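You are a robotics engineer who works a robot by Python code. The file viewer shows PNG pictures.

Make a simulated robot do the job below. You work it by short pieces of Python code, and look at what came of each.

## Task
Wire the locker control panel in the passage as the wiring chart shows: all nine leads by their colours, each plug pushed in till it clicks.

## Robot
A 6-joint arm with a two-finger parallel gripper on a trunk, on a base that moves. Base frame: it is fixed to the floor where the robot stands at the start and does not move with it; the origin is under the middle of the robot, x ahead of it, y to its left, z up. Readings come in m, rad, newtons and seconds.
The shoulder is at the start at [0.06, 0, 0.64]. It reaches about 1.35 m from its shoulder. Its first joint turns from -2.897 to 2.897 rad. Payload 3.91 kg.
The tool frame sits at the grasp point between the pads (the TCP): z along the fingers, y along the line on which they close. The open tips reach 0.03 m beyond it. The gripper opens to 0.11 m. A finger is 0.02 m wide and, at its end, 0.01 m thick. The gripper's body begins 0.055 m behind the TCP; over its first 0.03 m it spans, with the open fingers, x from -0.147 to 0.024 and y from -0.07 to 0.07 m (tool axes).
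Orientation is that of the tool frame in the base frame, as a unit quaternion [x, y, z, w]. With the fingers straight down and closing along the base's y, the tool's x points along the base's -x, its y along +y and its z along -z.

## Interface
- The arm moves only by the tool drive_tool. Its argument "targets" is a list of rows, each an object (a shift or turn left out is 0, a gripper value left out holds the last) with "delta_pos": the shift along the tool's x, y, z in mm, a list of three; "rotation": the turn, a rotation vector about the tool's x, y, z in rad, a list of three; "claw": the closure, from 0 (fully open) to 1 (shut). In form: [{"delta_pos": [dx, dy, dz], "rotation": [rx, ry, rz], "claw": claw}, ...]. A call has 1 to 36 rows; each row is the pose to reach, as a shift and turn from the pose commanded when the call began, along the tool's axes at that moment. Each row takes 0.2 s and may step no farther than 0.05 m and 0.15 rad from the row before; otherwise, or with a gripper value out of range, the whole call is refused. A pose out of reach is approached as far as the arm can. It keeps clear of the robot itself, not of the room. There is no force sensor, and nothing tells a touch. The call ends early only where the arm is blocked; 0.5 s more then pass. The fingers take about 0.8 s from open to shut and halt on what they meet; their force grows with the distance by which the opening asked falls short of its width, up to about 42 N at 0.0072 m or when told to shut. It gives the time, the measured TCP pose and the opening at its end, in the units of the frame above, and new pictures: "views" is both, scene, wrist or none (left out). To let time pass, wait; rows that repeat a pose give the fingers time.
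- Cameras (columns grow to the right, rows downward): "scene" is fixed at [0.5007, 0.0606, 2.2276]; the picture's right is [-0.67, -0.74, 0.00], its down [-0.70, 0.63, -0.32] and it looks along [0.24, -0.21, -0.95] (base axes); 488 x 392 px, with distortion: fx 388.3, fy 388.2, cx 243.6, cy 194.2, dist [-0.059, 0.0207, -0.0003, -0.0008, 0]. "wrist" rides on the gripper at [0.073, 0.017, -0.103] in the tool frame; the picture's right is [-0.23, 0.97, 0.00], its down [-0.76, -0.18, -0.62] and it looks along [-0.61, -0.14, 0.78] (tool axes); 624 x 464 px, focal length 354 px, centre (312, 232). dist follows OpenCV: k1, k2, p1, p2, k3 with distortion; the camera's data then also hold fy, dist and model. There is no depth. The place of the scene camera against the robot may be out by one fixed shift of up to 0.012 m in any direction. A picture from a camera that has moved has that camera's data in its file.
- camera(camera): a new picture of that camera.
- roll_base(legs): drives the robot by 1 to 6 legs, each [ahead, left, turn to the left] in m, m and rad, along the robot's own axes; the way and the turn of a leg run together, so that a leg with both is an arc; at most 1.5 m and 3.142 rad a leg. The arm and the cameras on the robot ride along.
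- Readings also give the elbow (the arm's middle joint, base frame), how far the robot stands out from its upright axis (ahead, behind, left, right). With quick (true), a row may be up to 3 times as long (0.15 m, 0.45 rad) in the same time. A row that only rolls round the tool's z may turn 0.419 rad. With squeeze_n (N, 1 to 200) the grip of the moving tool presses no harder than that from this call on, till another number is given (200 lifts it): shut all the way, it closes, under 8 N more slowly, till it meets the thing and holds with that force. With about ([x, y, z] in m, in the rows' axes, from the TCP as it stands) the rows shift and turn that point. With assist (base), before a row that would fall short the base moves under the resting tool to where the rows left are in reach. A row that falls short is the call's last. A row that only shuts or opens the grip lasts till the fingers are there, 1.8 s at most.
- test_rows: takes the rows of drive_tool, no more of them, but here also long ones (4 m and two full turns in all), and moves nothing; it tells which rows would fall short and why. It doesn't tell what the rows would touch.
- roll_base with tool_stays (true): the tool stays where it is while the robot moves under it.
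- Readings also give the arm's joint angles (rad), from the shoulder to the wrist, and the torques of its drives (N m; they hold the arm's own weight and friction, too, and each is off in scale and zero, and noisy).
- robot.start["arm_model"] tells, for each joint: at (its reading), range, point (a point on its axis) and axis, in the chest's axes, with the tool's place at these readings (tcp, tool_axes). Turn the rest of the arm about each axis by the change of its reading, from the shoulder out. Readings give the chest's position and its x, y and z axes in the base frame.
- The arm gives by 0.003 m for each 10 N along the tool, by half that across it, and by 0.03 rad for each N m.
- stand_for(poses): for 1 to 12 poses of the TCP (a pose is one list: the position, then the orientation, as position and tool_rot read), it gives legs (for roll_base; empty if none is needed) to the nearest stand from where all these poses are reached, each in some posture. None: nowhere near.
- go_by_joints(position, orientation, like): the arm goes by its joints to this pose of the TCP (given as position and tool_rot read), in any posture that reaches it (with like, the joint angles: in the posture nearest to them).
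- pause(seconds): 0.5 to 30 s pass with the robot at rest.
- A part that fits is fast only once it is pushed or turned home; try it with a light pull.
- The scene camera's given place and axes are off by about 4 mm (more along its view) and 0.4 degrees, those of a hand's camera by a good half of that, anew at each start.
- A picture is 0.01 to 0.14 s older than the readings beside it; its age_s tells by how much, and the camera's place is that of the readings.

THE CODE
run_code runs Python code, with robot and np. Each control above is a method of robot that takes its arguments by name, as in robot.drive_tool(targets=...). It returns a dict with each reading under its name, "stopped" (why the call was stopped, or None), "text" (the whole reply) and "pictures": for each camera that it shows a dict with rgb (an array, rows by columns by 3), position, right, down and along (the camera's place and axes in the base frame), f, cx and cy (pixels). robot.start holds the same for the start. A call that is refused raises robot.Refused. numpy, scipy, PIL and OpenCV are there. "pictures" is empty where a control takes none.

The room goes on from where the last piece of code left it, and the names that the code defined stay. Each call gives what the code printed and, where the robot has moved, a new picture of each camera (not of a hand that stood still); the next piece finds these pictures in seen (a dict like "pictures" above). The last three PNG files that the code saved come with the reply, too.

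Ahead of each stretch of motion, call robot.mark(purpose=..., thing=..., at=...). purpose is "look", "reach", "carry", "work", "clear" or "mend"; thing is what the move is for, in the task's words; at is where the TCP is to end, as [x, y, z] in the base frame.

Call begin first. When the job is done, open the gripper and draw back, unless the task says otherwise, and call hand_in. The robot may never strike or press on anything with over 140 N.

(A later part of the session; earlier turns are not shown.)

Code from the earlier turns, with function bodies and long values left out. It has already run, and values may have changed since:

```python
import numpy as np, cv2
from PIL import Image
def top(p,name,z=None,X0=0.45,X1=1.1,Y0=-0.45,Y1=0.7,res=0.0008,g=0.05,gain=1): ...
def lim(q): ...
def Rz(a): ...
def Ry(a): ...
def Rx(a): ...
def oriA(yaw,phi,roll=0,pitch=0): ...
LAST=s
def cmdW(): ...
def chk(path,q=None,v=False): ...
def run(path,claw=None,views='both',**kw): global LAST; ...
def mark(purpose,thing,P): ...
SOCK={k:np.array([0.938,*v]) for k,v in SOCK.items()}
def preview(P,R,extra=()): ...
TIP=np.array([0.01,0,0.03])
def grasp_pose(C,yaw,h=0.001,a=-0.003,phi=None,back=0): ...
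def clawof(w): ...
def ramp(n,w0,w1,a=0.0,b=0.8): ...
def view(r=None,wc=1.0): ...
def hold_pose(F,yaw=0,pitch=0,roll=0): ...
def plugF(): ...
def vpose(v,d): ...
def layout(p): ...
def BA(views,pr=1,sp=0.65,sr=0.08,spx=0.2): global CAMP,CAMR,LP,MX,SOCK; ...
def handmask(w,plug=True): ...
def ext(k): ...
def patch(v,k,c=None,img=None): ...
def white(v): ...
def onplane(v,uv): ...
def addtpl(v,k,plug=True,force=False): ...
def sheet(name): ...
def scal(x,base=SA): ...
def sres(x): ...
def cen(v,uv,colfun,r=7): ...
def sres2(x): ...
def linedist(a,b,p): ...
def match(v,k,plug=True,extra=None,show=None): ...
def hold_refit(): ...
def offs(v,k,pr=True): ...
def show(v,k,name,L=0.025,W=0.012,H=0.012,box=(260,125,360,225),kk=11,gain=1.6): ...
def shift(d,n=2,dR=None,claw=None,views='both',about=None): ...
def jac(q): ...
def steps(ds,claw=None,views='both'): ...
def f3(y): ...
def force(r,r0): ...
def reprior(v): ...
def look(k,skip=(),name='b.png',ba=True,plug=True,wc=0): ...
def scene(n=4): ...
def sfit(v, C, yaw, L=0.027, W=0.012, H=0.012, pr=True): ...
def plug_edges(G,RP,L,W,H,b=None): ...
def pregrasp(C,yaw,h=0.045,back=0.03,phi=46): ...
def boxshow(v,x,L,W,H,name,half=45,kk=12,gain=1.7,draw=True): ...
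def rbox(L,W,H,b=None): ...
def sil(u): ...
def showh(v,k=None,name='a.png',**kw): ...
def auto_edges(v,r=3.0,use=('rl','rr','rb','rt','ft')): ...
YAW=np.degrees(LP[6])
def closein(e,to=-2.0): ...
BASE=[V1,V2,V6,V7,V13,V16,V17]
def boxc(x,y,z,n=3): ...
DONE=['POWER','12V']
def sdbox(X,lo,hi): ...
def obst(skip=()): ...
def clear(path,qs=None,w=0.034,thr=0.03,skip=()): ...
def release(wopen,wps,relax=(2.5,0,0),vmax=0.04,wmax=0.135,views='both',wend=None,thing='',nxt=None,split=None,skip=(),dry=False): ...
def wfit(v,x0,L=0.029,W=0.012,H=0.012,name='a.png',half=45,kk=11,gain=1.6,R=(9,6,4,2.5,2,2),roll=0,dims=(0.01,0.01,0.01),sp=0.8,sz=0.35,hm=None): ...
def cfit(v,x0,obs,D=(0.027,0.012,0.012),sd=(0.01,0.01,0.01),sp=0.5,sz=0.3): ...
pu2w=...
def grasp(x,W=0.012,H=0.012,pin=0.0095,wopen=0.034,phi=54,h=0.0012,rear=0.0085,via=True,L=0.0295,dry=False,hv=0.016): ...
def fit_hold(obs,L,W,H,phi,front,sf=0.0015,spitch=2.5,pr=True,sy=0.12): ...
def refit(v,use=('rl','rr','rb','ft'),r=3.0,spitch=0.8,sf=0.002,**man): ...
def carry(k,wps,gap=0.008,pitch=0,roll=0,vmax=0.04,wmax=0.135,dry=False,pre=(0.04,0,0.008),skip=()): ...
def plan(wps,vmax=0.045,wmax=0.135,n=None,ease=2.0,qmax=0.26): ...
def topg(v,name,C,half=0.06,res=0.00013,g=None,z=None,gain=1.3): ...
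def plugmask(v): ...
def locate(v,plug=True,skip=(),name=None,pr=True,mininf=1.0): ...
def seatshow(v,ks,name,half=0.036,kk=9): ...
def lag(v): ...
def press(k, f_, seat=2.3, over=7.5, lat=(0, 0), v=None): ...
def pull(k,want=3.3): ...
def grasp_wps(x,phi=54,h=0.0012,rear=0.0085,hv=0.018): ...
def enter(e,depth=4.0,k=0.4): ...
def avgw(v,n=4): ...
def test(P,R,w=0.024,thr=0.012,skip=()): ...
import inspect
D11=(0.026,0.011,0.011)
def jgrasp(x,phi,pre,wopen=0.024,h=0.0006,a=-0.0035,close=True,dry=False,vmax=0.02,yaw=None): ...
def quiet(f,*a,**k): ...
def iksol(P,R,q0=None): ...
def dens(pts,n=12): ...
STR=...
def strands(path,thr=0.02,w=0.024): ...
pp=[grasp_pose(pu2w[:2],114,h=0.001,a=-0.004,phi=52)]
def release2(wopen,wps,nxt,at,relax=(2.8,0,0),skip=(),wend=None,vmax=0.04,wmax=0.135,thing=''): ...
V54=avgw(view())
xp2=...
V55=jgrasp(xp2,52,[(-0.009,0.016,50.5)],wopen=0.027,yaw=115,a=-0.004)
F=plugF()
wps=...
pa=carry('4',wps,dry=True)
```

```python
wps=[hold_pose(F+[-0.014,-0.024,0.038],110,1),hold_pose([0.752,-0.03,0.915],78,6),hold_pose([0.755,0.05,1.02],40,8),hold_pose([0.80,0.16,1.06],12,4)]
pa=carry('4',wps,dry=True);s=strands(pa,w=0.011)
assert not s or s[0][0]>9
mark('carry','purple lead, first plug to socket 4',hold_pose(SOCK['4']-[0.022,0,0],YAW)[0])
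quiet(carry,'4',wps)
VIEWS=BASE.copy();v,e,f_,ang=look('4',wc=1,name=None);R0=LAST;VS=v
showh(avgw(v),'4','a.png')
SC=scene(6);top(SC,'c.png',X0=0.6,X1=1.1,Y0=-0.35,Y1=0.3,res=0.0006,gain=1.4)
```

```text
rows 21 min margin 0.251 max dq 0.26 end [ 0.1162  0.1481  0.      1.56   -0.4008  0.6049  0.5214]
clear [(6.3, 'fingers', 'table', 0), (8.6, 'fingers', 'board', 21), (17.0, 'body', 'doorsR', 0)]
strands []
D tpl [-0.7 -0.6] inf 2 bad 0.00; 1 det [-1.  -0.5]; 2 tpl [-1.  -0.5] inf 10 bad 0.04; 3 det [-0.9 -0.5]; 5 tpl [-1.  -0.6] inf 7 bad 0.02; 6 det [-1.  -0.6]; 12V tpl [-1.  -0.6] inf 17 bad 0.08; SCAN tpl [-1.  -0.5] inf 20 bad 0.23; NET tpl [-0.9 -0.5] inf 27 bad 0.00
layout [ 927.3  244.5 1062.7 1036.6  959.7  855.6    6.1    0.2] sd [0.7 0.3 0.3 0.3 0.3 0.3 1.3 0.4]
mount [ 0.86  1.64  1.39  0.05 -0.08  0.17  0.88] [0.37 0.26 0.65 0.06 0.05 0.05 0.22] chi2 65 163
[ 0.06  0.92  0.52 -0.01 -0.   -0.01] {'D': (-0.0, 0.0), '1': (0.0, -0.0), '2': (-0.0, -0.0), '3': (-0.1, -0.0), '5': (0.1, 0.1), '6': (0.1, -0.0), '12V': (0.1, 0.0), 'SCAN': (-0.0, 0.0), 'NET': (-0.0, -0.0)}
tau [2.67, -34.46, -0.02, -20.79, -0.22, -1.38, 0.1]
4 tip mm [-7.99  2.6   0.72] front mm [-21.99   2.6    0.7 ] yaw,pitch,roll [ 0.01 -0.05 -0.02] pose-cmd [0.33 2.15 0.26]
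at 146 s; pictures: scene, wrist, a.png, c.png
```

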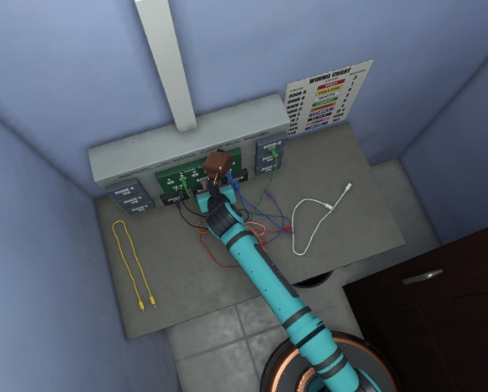

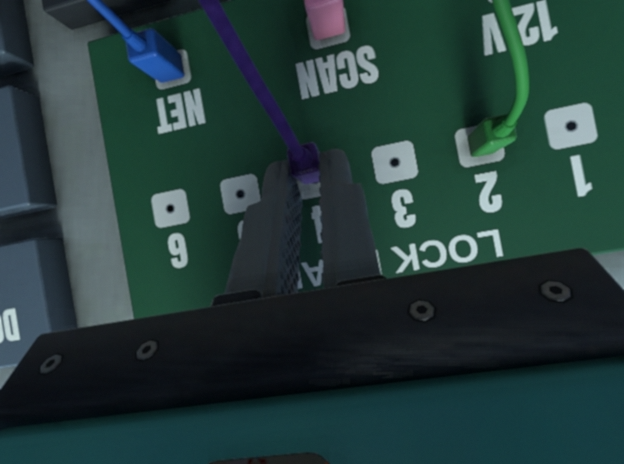

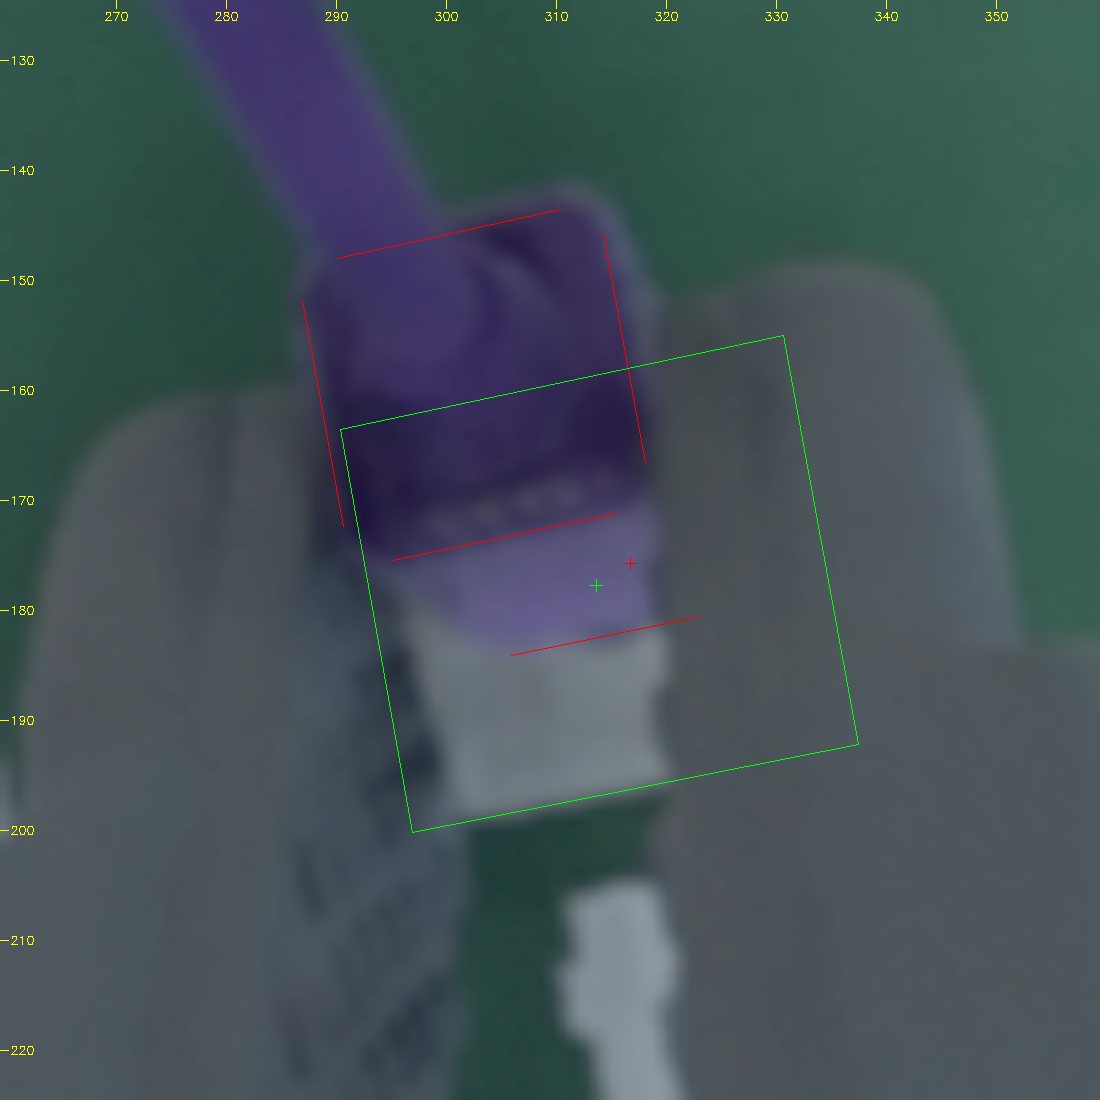

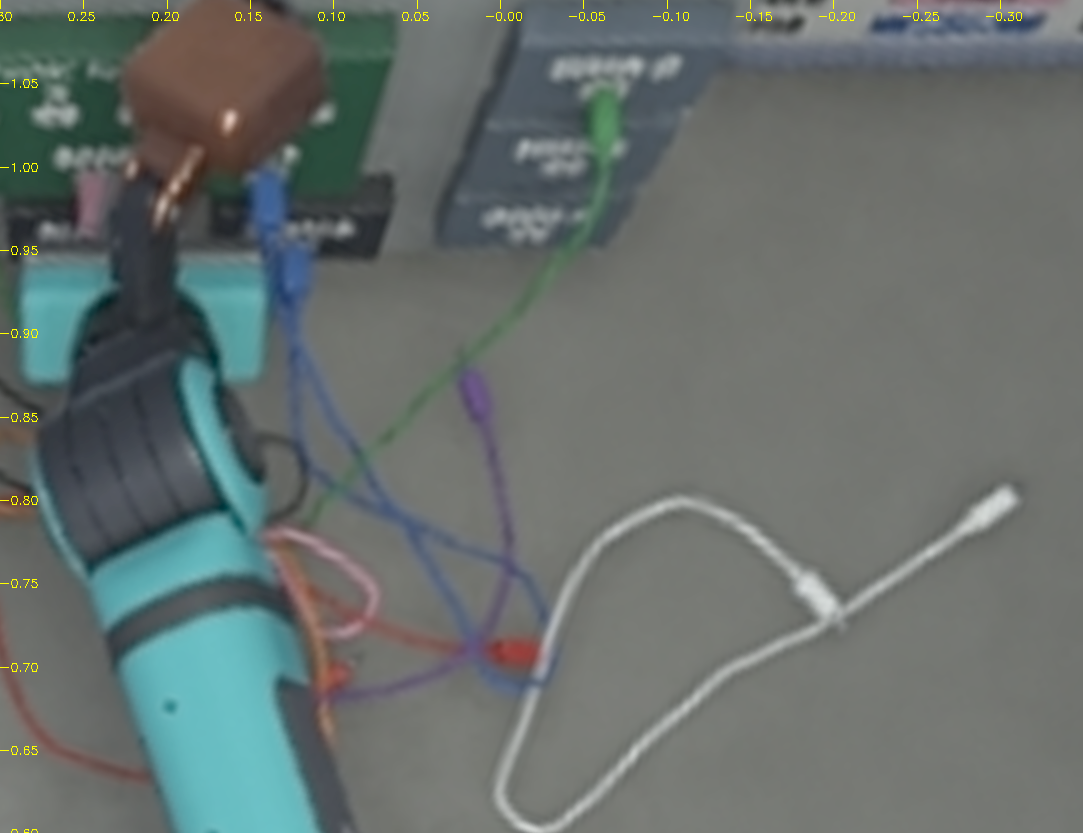

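```python
mark('work','purple lead, first plug into socket 4',hold_pose(SOCK['4'],YAW)[0])
AIM=np.array([0.1,0.4])
enter(e,7.0)
v,e,f_,ang=look('4',name=None);Fz=force(LAST,R0);print('F',np.round(Fz,1))
showh(avgw(v),'4','a.png')
```

```text
cmd [14.99 -1.64 -0.21]
t 147.2 P [0.8801 0.2239 1.0606] err mm [-1.7055  1.9373  0.0715] rot err deg [-0.0109  0.0911  0.1518] w 0.0107
1 det [ 0.2 -0.2]; 2 tpl [ 0.2 -0.2] inf 9 bad 0.02; 3 det [ 0.3 -0.2]; 5 tpl [ 0.2 -0.2] inf 9 bad 0.02; 6 det [ 0.3 -0.1]; 12V tpl [ 0.3 -0.2] inf 8 bad 0.16; SCAN tpl [ 0.3 -0.2] inf 15 bad 0.35 REJ; NET tpl [ 0.2 -0.1] inf 28 bad 0.01
layout [ 927.3  244.5 1062.7 1036.6  959.6  855.6    6.1    0.1] sd [0.7 0.2 0.3 0.3 0.3 0.3 1.3 0.4]
mount [ 0.89  1.63  1.39  0.05 -0.09  0.16  0.88] [0.37 0.26 0.65 0.06 0.04 0.05 0.22] chi2 66 177
[-0.05 -0.21  0.14  0.01 -0.03 -0.  ] {'1': (0.1, -0.1), '2': (0.0, 0.0), '3': (-0.1, -0.0), '5': (0.1, 0.0), '6': (-0.0, -0.0), '12V': (-0.0, 0.1), 'NET': (0.0, -0.0)}
tau [2.54, -31.92, 0.6, -19.67, -0.41, -1.75, 0.07]
4 tip mm [5.02 0.22 0.6 ] front mm [-8.98  0.23  0.61] yaw,pitch,roll [-0.    0.03  0.02] pose-cmd [-1.62  1.42  0.43]
F [-3.8 -0.3  1.6]
at 147 s; pictures: scene, wrist, a.png
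```

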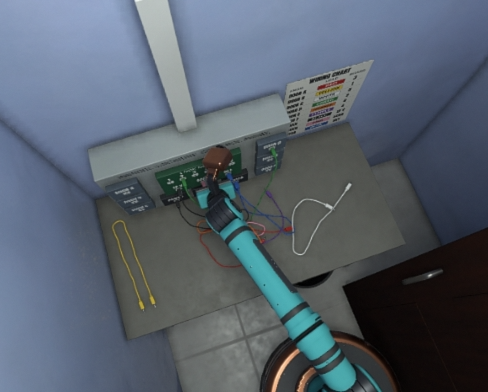

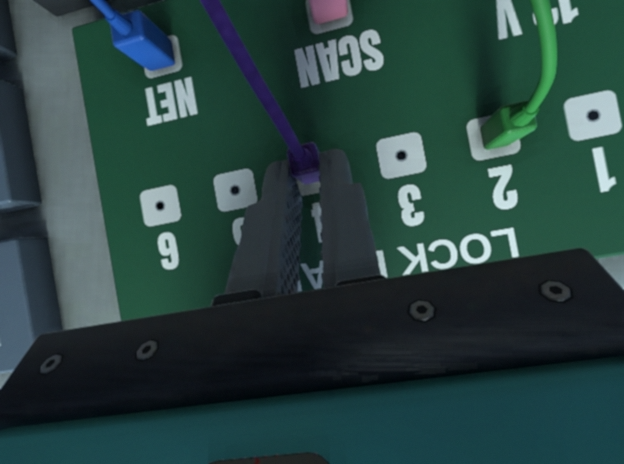

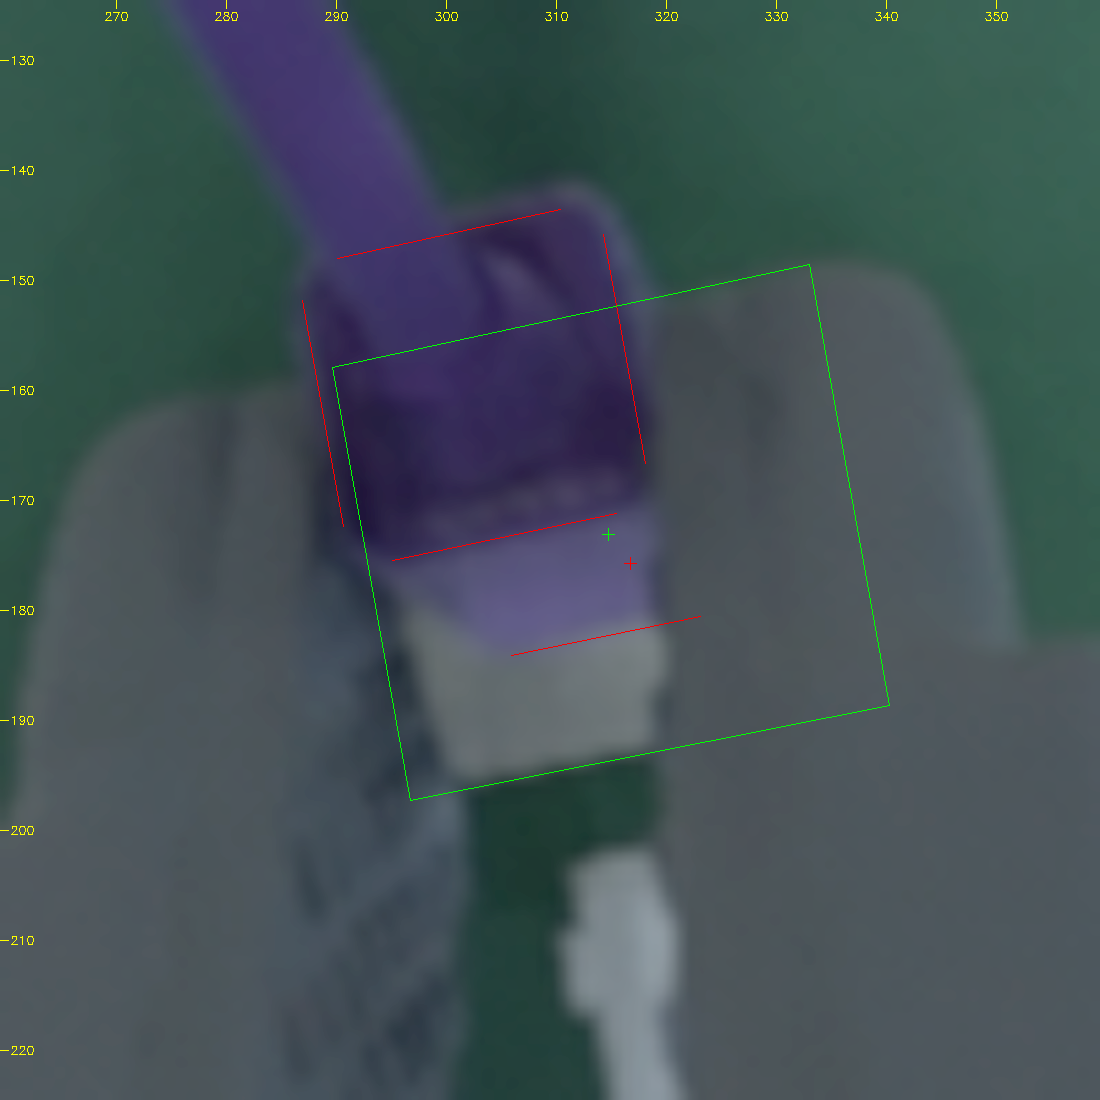

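```python
def finish(k,f_,seat=0.5,over=7.3,lat=(0,0)):
    v,e,f=press(k,f_,seat=seat,over=over,lat=lat)
    showh(avgw(v),k,'a.png')
    if f[0]>-0.0025 and force(LAST,R0)[0]<-14:
        v2,e2,f2=pull(k)
        showh(avgw(v2),k,'b.png');print('moved on pull mm',1e3*(f2[0]-f[0]))
finish('4',f_)
```

```text
press 16.0
t 148.7 P [0.89   0.2237 1.062 ] err mm [-7.6938  1.7165  1.4715] rot err deg [-0.0368  0.7154  0.1922] w 0.0107
1 tpl [1.1 0.9] inf 7 bad 0.02; 2 tpl [1.  0.5] inf 9 bad 0.02; 3 det [1.  0.6]; 5 det [1.  0.6]; 6 det [1.2 0.7]; 12V tpl [0.9 0.6] inf 6 bad 0.12; SCAN tpl [1.1 0.6] inf 15 bad 0.36 REJ; NET tpl [1.1 0.8] inf 27 bad 0.03
layout [ 927.3  244.6 1062.7 1036.7  959.7  855.7    6.3    0.2] sd [0.7 0.2 0.3 0.3 0.3 0.3 1.3 0.4]
mount [ 0.86  1.62  1.38  0.04 -0.08  0.17  0.88] [0.37 0.26 0.65 0.06 0.04 0.05 0.22] chi2 81 191
[-0.04 -0.86 -0.58 -0.01  0.03 -0.07] {'1': (-0.3, -0.5), '2': (0.1, 0.2), '3': (-0.1, 0.0), '5': (0.1, 0.1), '6': (-0.2, -0.0), '12V': (0.2, 0.1), 'NET': (0.0, -0.0)}
tau [7.02, -28.15, 0.04, -25.01, -1.59, -4.58, 0.14]
4 tip mm [14.76  0.19  0.49] front mm [0.76 0.18 0.68] yaw,pitch,roll [ 0.03  0.78 -0.02] pose-cmd [-7.53  1.39  1.04]
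F [-21.5   1.2  -1.8]
pull -11.3
t 149.6 P [0.8899 0.2236 1.0615] err mm [3.4883 1.6165 0.9715] rot err deg [ 0.0897 -0.361   0.4215] w 0.0107
1 tpl [0.5 0.2] inf 6 bad 0.03; 2 tpl [ 0.4 -0.1] inf 9 bad 0.03; 3 det [0.5 0. ]; 5 det [ 0.6 -0. ]; 6 det [0.9 0.1]; SCAN tpl [0.6 0.3] inf 16 bad 0.37 REJ; NET tpl [0.9 0.3] inf 25 bad 0.02
layout [ 927.3  244.6 1062.7 1036.7  959.7  855.7    6.5    0.3] sd [0.7 0.2 0.3 0.3 0.3 0.3 1.3 0.4]
mount [ 0.85  1.63  1.36  0.04 -0.07  0.17  0.88] [0.37 0.25 0.65 0.06 0.04 0.05 0.22] chi2 92 203
[-0.29 -0.41  0.04 -0.04  0.04 -0.1 ] {'1': (-0.2, -0.3), '2': (0.2, 0.3), '3': (-0.0, 0.1), '5': (0.2, 0.1), '6': (-0.1, -0.1), 'NET': (-0.1, -0.1)}
tau [2.98, -36.57, 0.93, -18.92, -0.01, 0.45, -0.11]
4 tip mm [14.76  0.14  0.63] front mm [0.76 0.09 0.55] yaw,pitch,roll [ 0.22 -0.34  0.03] pose-cmd [3.35 1.25 0.15]
F [8.8 2.1 1.2]
moved on pull mm 0.003778064553109999
at 150 s; pictures: scene, wrist, a.png, b.png
```

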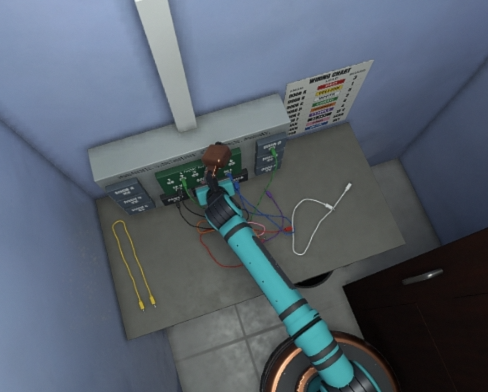

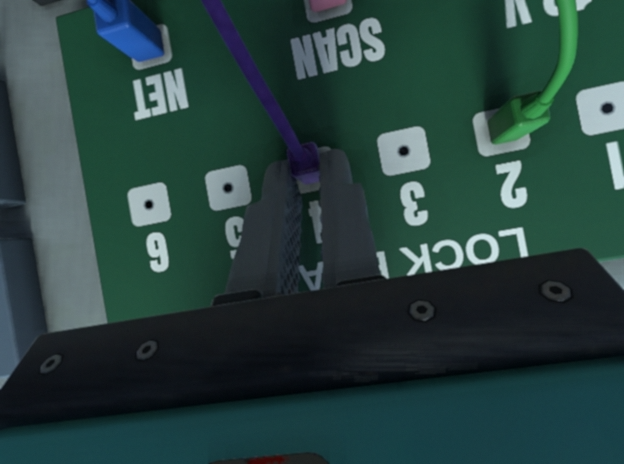

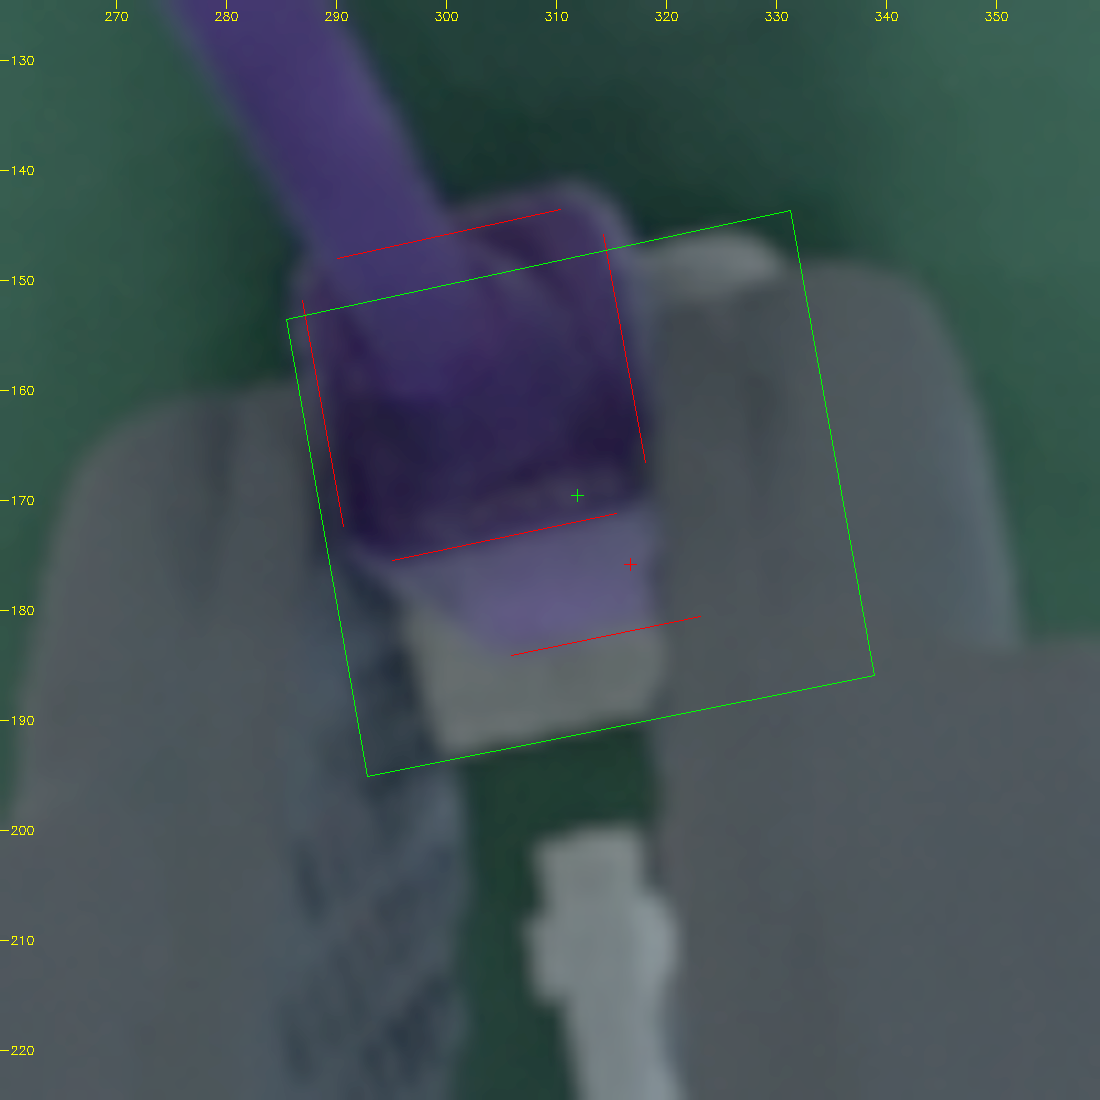

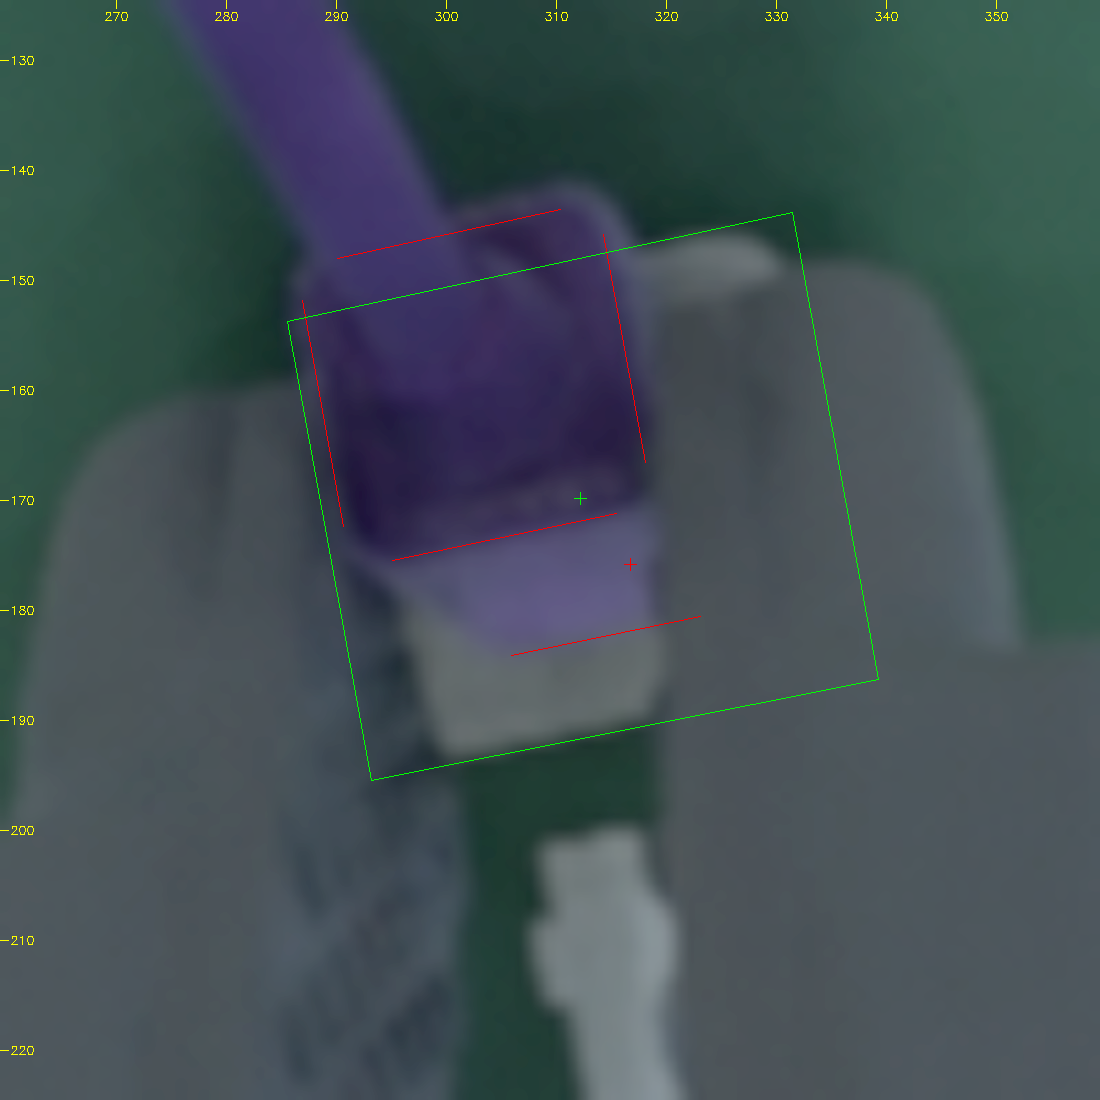

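```python
DONE.append('4');BASE.append(VS)
SC=scene(16);top(SC,'a.png',X0=0.62,X1=0.96,Y0=-0.15,Y1=0.2,res=0.0003,gain=1.4)
pu1s=sfit(SC,(0.862,0.015),15,W=0.011,H=0.011)
def fake(phi,front=0.021):
    R0_=oriA(0,phi).T;return dict(G=TIP+R0_@[front,0,0.0035],RP=R0_)
def hp(k,phi,roll,pitch=0,dx=0):
    H=fake(phi);R=Rz(YAW)@Ry(pitch)@Rx(roll)@H['RP'].T;return SOCK[k]+[dx,0,0]-R@H['G'],R
for phi in(40,45,50,54):
    for roll in(0,10,20,30,45,60):
        p=[hp('F',phi,roll)]
        c=[q[:3] for q in quiet(clear,p,None,w=0.024,thr=0.015) if q[1]!='fingers'];s=[q[:3] for q in quiet(strands,p,thr=0.01)]
        print('F',phi,roll,c,s)
for yaw in(15,25,30):
    for phi in(40,45,50,54):
        p=[grasp_pose(pu1s[:2],yaw,h=0.001,a=-0.004,phi=phi)]
        c=[q[:3] for q in quiet(clear,p,None,w=0.024,thr=0.02) if q[1]!='fingers'];s=[q[:3] for q in quiet(strands,p,thr=0.02)]
        print('pick',yaw,phi,c,s)
```

```text
scene fit [ 0.8631  0.0151 17.3666]
F 40 0 [(-30.5, 'gopro', 'doorsR'), (-10.4, 'gopro', 'box'), (-4.9, 'gopro', 'plug D'), (-2.4, 'bracket', 'plug D')] [(-10, 'bracket', 'greenD'), (-8, 'body', 'greenD'), (-1, 'neck', 'greenD')]
F 40 10 [(-13.2, 'gopro', 'doorsR'), (-10.6, 'gopro', 'box'), (9.7, 'bracket', 'plug D')] [(-9, 'body', 'greenD')]
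F 40 20 [(1.4, 'gopro', 'doorsR'), (3.7, 'gopro', 'box')] [(4, 'body', 'greenD')]
F 40 30 [] []
F 40 45 [] []
F 40 60 [] []
F 45 0 [(-21.3, 'gopro', 'doorsR'), (-4.8, 'gopro', 'plug D'), (4.5, 'gopro', 'box'), (7.2, 'bracket', 'plug D')] [(-13, 'body', 'greenD'), (-8, 'bracket', 'greenD'), (5, 'neck', 'greenD')]
F 45 10 [(-6.1, 'gopro', 'doorsR'), (4.4, 'gopro', 'box'), (11.0, 'bracket', 'plug D')] [(-9, 'body', 'greenD')]
F 45 20 [(10.2, 'gopro', 'doorsR'), (12.8, 'gopro', 'box')] [(3, 'body', 'greenD')]
F 45 30 [] []
F 45 45 [] []
F 45 60 [] []
F 50 0 [(-7.2, 'gopro', 'doorsR'), (-3.2, 'gopro', 'plug D')] [(-15, 'body', 'greenD'), (-5, 'bracket', 'greenD'), (-3, 'gopro', 'greenD')]
F 50 10 [(-0.5, 'gopro', 'doorsR')] [(-9, 'body', 'greenD')]
F 50 20 [] [(4, 'body', 'greenD')]
F 50 30 [] []
F 50 45 [] []
F 50 60 [] []
F 54 0 [(-0.9, 'gopro', 'plug D'), (5.2, 'gopro', 'doorsR')] [(-15, 'body', 'greenD'), (-2, 'gopro', 'greenD'), (-1, 'bracket', 'greenD')]
F 54 10 [(7.3, 'gopro', 'doorsR')] [(-9, 'body', 'greenD')]
F 54 20 [] [(4, 'body', 'greenD')]
F 54 30 [] []
F 54 45 [] []
F 54 60 [] []
pick 15 40 [(5.7, 'gopro', 'doorsR')] [(-3, 'body', 'blueNET'), (10, 'body', 'greenD'), (12, 'bracket', 'greenD')]
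pick 15 45 [] [(-4, 'body', 'blueNET'), (14, 'body', 'greenD'), (15, 'cam', 'blueNET'), (18, 'bracket', 'greenD')]
pick 15 50 [] [(-5, 'body', 'blueNET'), (9, 'cam', 'blueNET'), (18, 'body', 'greenD')]
pick 15 54 [(16.0, 'cam', 'table')] [(-5, 'body', 'blueNET'), (3, 'cam', 'blueNET')]
pick 25 40 [(2.0, 'gopro', 'doorsR')] [(4, 'body', 'blueNET'), (16, 'bracket', 'greenD'), (18, 'body', 'greenD')]
pick 25 45 [(16.2, 'gopro', 'doorsR')] [(3, 'body', 'blueNET'), (17, 'cam', 'blueNET')]
pick 25 50 [] [(2, 'body', 'blueNET'), (12, 'cam', 'blueNET')]
pick 25 54 [(16.0, 'cam', 'table')] [(-3, 'body', 'blueNET'), (9, 'cam', 'blueNET')]
pick 30 40 [(0.3, 'gopro', 'doorsR')] [(8, 'body', 'blueNET'), (17, 'bracket', 'greenD')]
pick 30 45 [(13.8, 'gopro', 'doorsR')] [(6, 'body', 'blueNET')]
pick 30 50 [] [(3, 'body', 'blueNET')]
pick 30 54 [(16.0, 'cam', 'table')] [(1, 'body', 'blueNET')]
at 150 s; pictures: a.png
```

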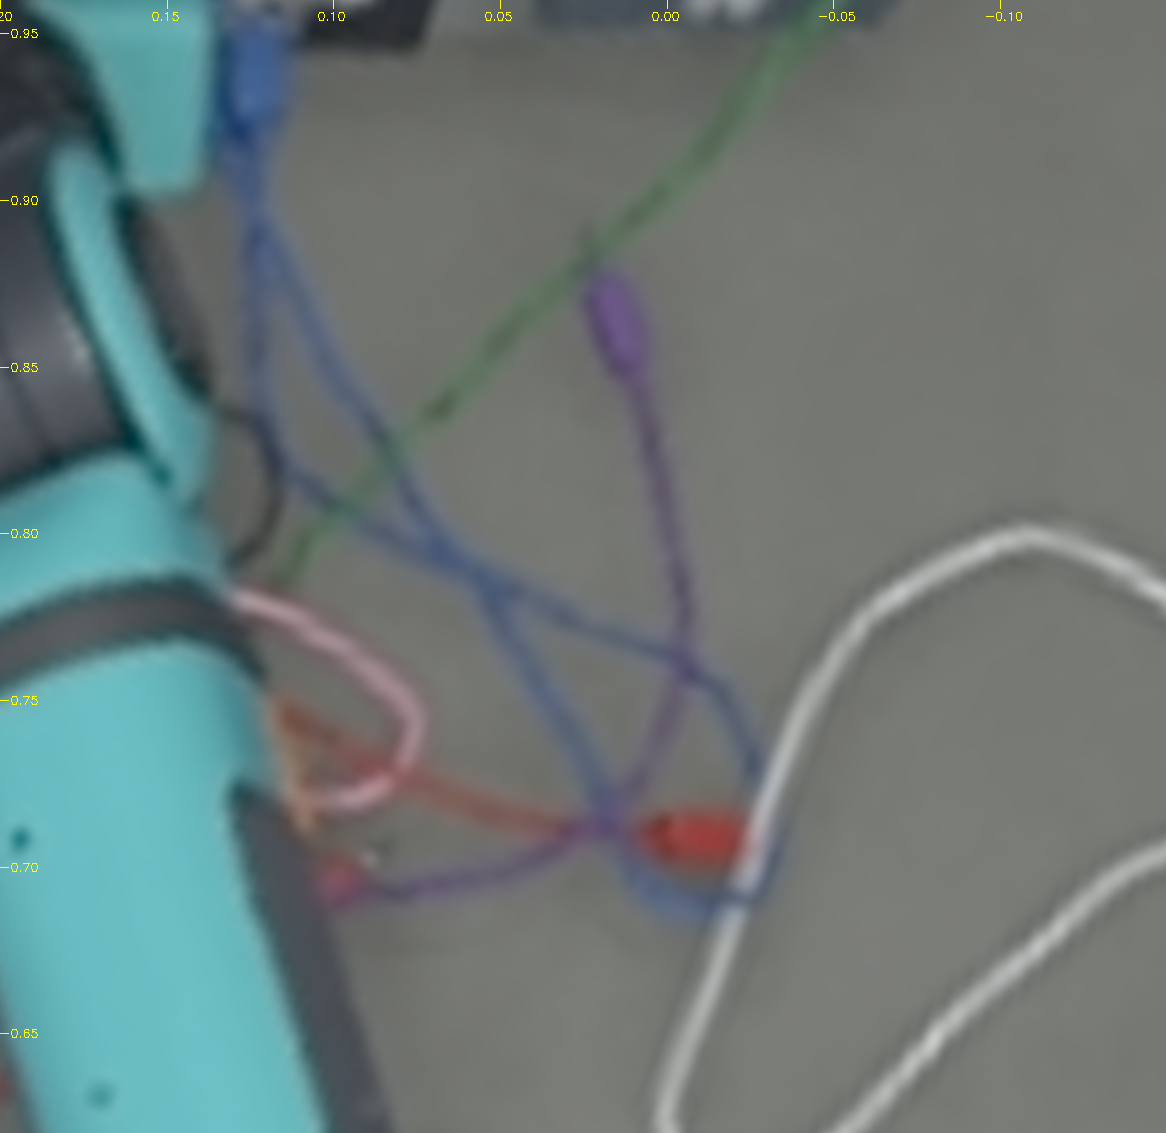

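```python
STR['purple4']=dens([(0.885,0.224,1.036),(0.85,0.215,1.02),(0.80,0.20,0.96),(0.74,0.17,0.88),(0.69,0.11,0.82),(0.71,0.02,0.805),(0.76,-0.005,0.792)])
P,R=cmdW();x1=np.array([0.861,0.0143,17.0])
Pp,Rp=grasp_pose(x1[:2],27,h=0.036,a=-0.045,phi=44)
wps=[(P+[-0.035,0,0.018],R),(np.array([0.795,0.15,1.09]),oriA(5,47)),(np.array([0.75,0.02,1.04]),oriA(16,44)),(np.array([0.765,-0.035,0.92]),oriA(26,44)),(Pp,Rp)]
pa=release(0.024,wps,relax=(3.2,0.8,0),skip=['4'],dry=True);strands(pa)
pp=[grasp_pose(x1[:2],27,h=0.001,a=-0.004,phi=46)];clear(pp,None,w=0.026);strands(pp)
```

```text
rows 17 min margin 0.633 max dq 0.21 end [ 0.572   0.1485  0.      1.9279  0.8535  0.576  -1.2508]
clear [(7.7, 'fingers', 'board', 0)]
strands [(10, 'fingers', 'purple4', 2)]
clear [(1.0, 'fingers', 'table', 0), (20.2, 'gopro', 'doorsR', 0)]
strands [(6, 'body', 'blueNET', 0), (19, 'cam', 'blueNET', 0)]
at 150 s; pictures: none, as the robot has not moved
```

```python
release2(0.024,wps,'purple lead, second plug',pp[0][0],relax=(3.2,0.8,0),skip=['4'],wend=0.028)
V56=avgw(view())
boxshow(V56,x1,0.026,0.011,0.011,'a.png')
SC=scene(8);top(SC,'c.png',X0=0.55,X1=1.1,Y0=-0.35,Y1=0.4,res=0.0006,gain=1.4)
```

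```text
rows 17 min margin 0.633 max dq 0.21 end [ 0.572   0.1485  0.      1.9279  0.8535  0.576  -1.2508]
clear [(7.7, 'fingers', 'board', 0)]
strands [(10, 'fingers', 'purple4', 2)]
t 153.6 P [ 0.8079 -0.0117  0.8462] err mm [-0.7962  0.6697 -0.8268] rot err deg [ 0.3247 -0.0666 -0.1285] w 0.0275
at 154 s; pictures: scene, wrist, a.png, c.png
```

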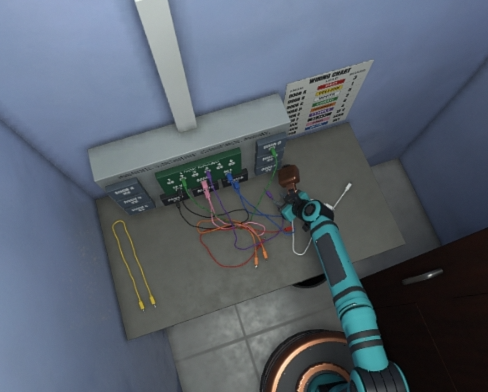

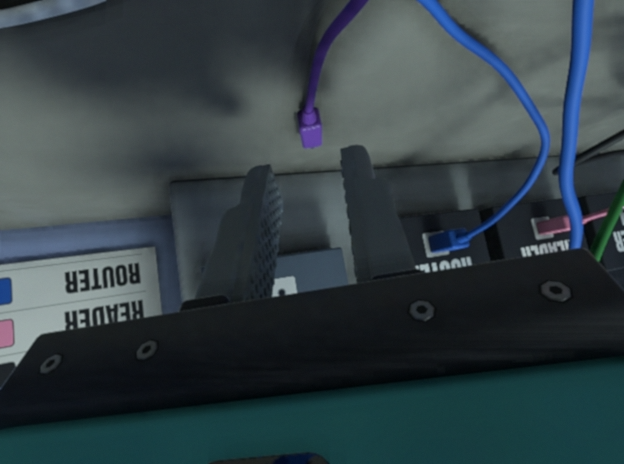

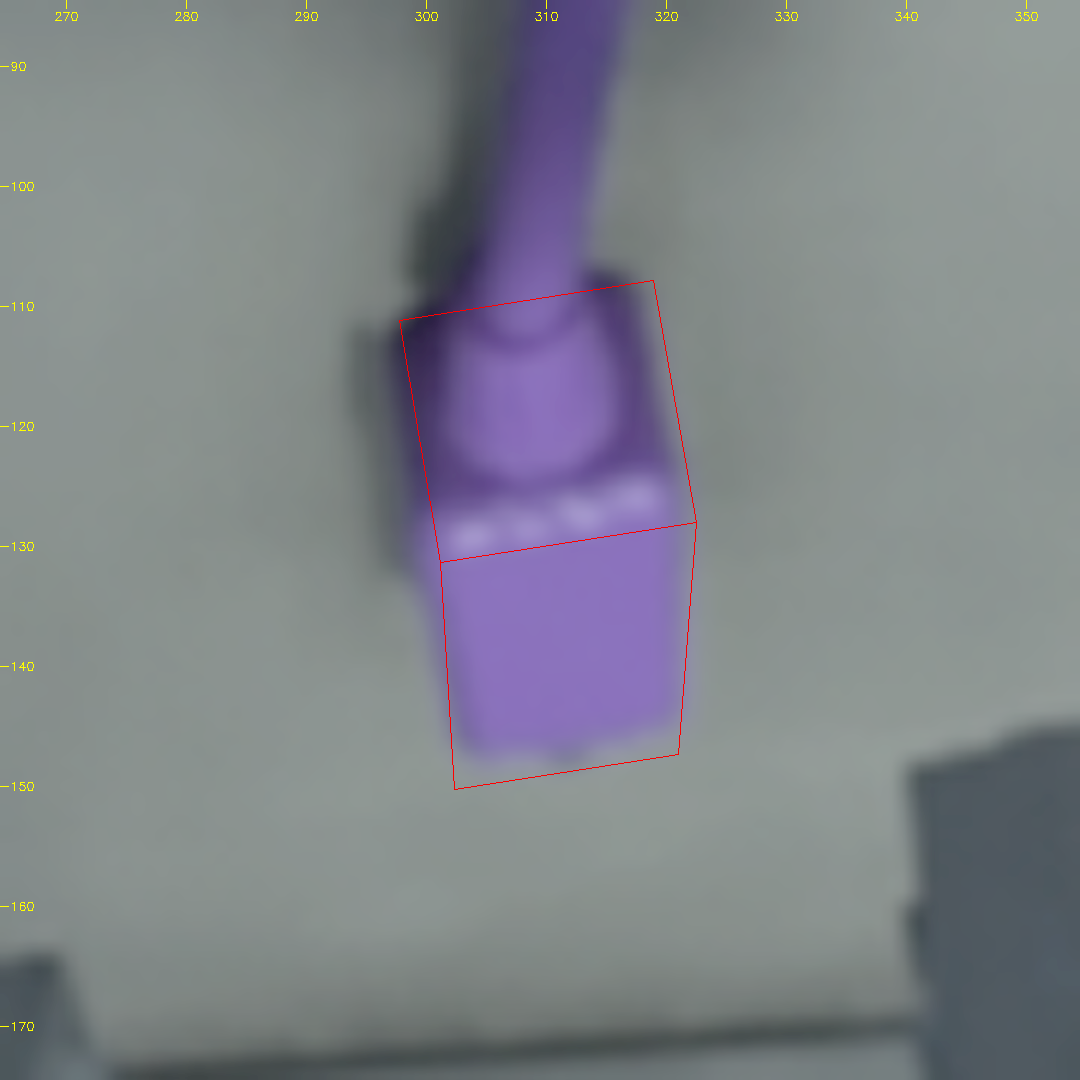

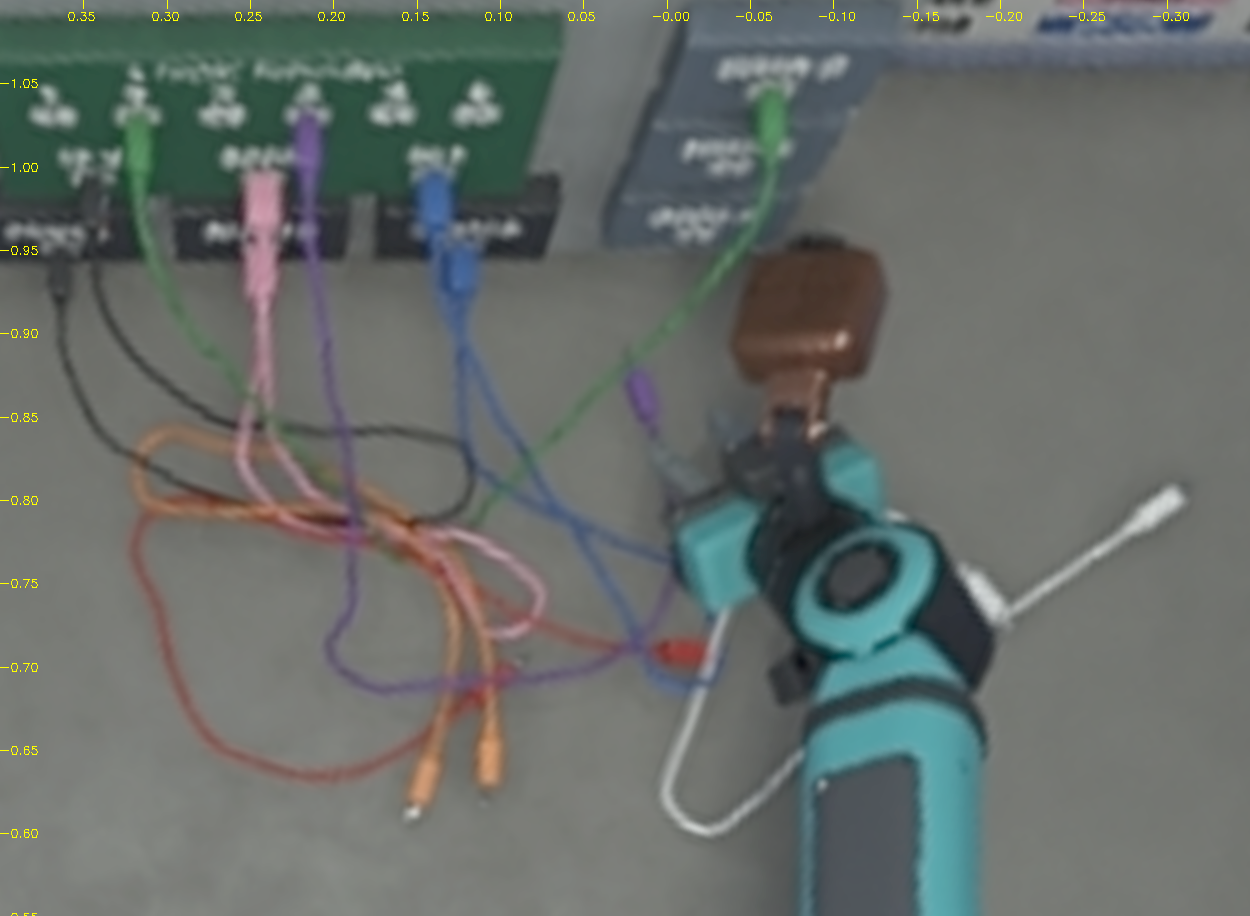

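```python
xp1=cfit(V56,x1,dict(rb0=(296.6,110),rb1=(317.7,106.2),rt0=(299.7,129.8),rt1=(321.5,126),ft0=(302.3,148.5),ft1=(321.3,145)),D=D11)
pre=[(-0.014,0.012,45.5)]
pa=jgrasp(xp1,46,pre,wopen=0.028,yaw=24,a=-0.004,dry=True);strands(pa)
V57=jgrasp(xp1,46,pre,wopen=0.028,yaw=24,a=-0.004)
showh(V57,None,'a.png',gain=1.6)
```

```text
corner fit [859.2  13.5  18.7  -0.1   0.3  26.   11.   11. ] max res 0.5 shift mm [-1.8 -0.8]
rows 5 min margin 0.632 max dq 0.04 end [ 0.5313  0.2133  0.      1.926   0.9699  0.4643 -1.3108]
clear [(0.6, 'fingers', 'table', 4)]
strands [(4, 'body', 'blueNET', 4), (19, 'cam', 'blueNET', 4)]
rows 5 min margin 0.632 max dq 0.04 end [ 0.5313  0.2133  0.      1.926   0.9699  0.4643 -1.3108]
clear [(0.6, 'fingers', 'table', 4)]
t 155.4 P [0.8421 0.0056 0.8115] err mm [-0.088  -0.2965  0.3669] rot err deg [ 0.0367 -0.1548 -0.0888] w 0.0108
at 155 s; pictures: scene, wrist, a.png
```

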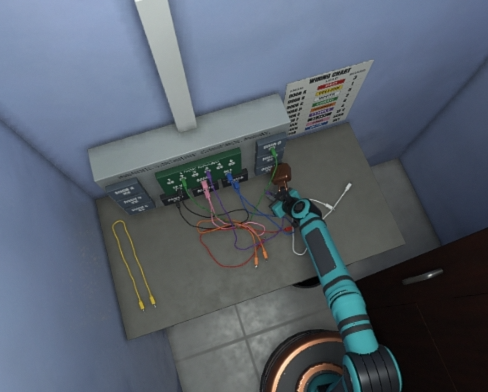

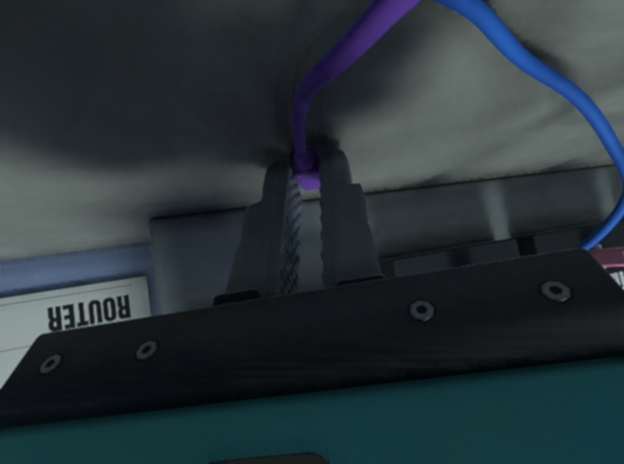

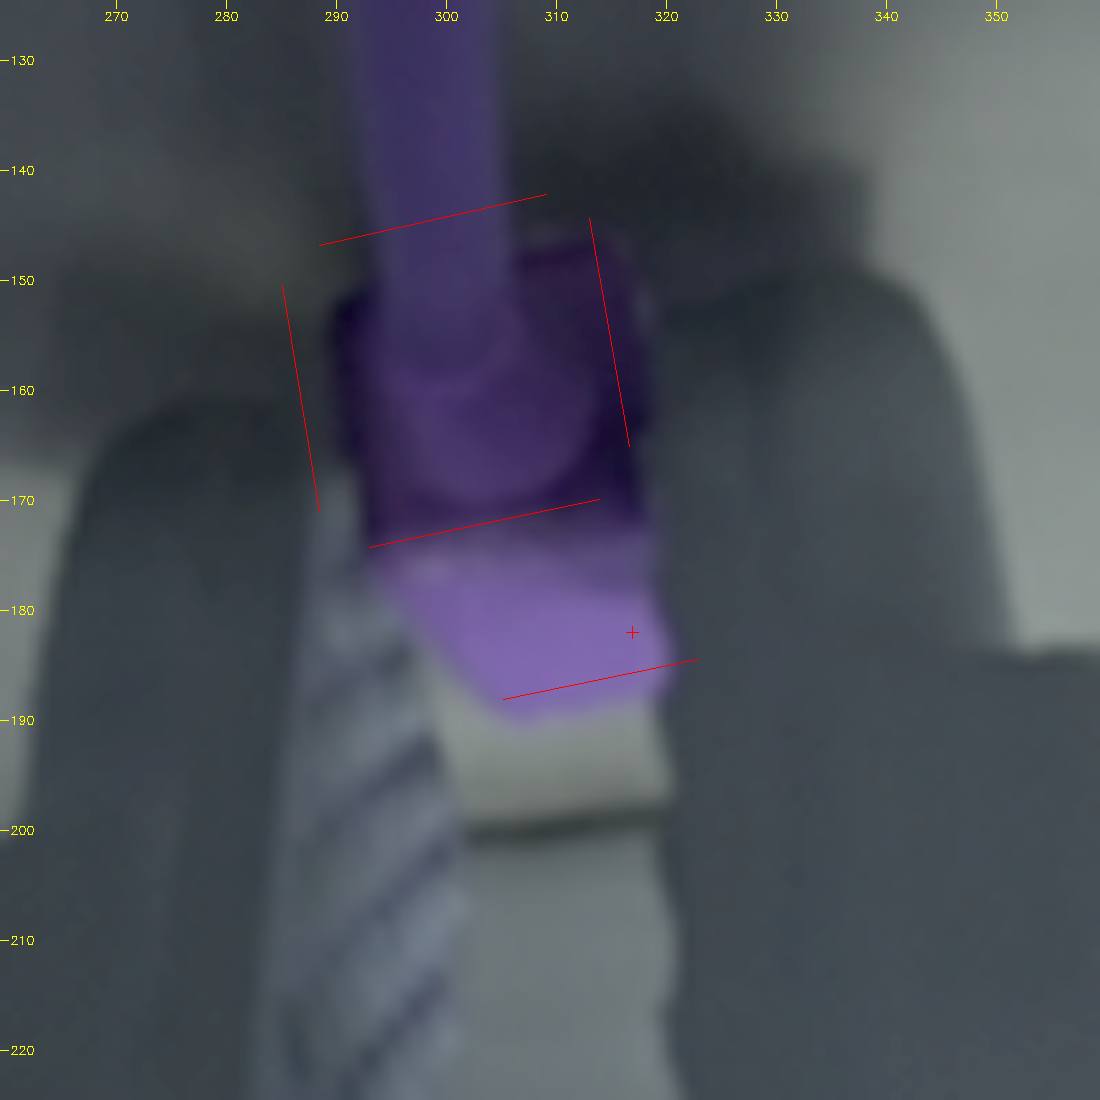

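```python
o=refit(V57,use=(),rl=[(289.3,155),(292.5,173)],ft=[(307,190.3),(317,188.2)],rb=[(306,147),(313,145.5)],rr=[(316.5,150),(317.5,157)],spitch=0.8,sf=0.003)
showh(V57,None,'a.png',gain=1.6)
F=plugF();print(F)
wps=[hold_pose(F+[-0.006,-0.007,0.03],20,0,6)]
AIM=np.array([0.1,0.4])
pa=carry('F',wps,roll=30,pre=(0.022,-0.003,-0.006),dry=True);strands(pa,w=0.011)
qs=chk(pa,v=True)
Image.fromarray(preview(*pa[-1])).save('b.png')
```

```text
hold front,y,up,pitch [24.81  0.11  3.63 -0.62] [1.1  0.11 0.28 0.53] res [-0.3 -0.7  0.3  0.1 -0.4 -0.3 -0.8 -0.5]
[0.8782 0.0221 0.7867]
rows 8 min margin 0.634 max dq 0.13 end [ 0.5756  0.1976  0.      1.8159  1.039   0.5729 -0.6956]
clear [(7.7, 'fingers', 'table', 0), (9.8, 'fingers', 'doorsR', 8)]
strands [(12, 'body', 'blueNET', 0), (16, 'body', 'greenD', 2)]
[[ 0.531   0.206   0.      1.932   0.976   0.464  -1.314 ]
 [ 0.5352  0.2063  0.      1.9192  0.9458  0.4812 -1.26  ]
 [ 0.5464  0.189   0.      1.9     0.8988  0.5273 -1.1315]
 [ 0.5599  0.1798  0.      1.8894  0.9325  0.5534 -1.0353]
 [ 0.5708  0.1741  0.      1.8862  0.982   0.5644 -0.9491]
 [ 0.5793  0.17    0.      1.8848  1.0333  0.5676 -0.864 ]
 [ 0.5853  0.1674  0.      1.8779  1.0743  0.5674 -0.7717]
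 [ 0.5792  0.1866  0.      1.8337  1.0491  0.5723 -0.7094]
 [ 0.5756  0.1976  0.      1.8159  1.039   0.5729 -0.6956]]
rows 8 min margin 0.634 max dq 0.13 end [ 0.5756  0.1976  0.      1.8159  1.039   0.5729 -0.6956]
at 155 s; pictures: a.png, b.png
```

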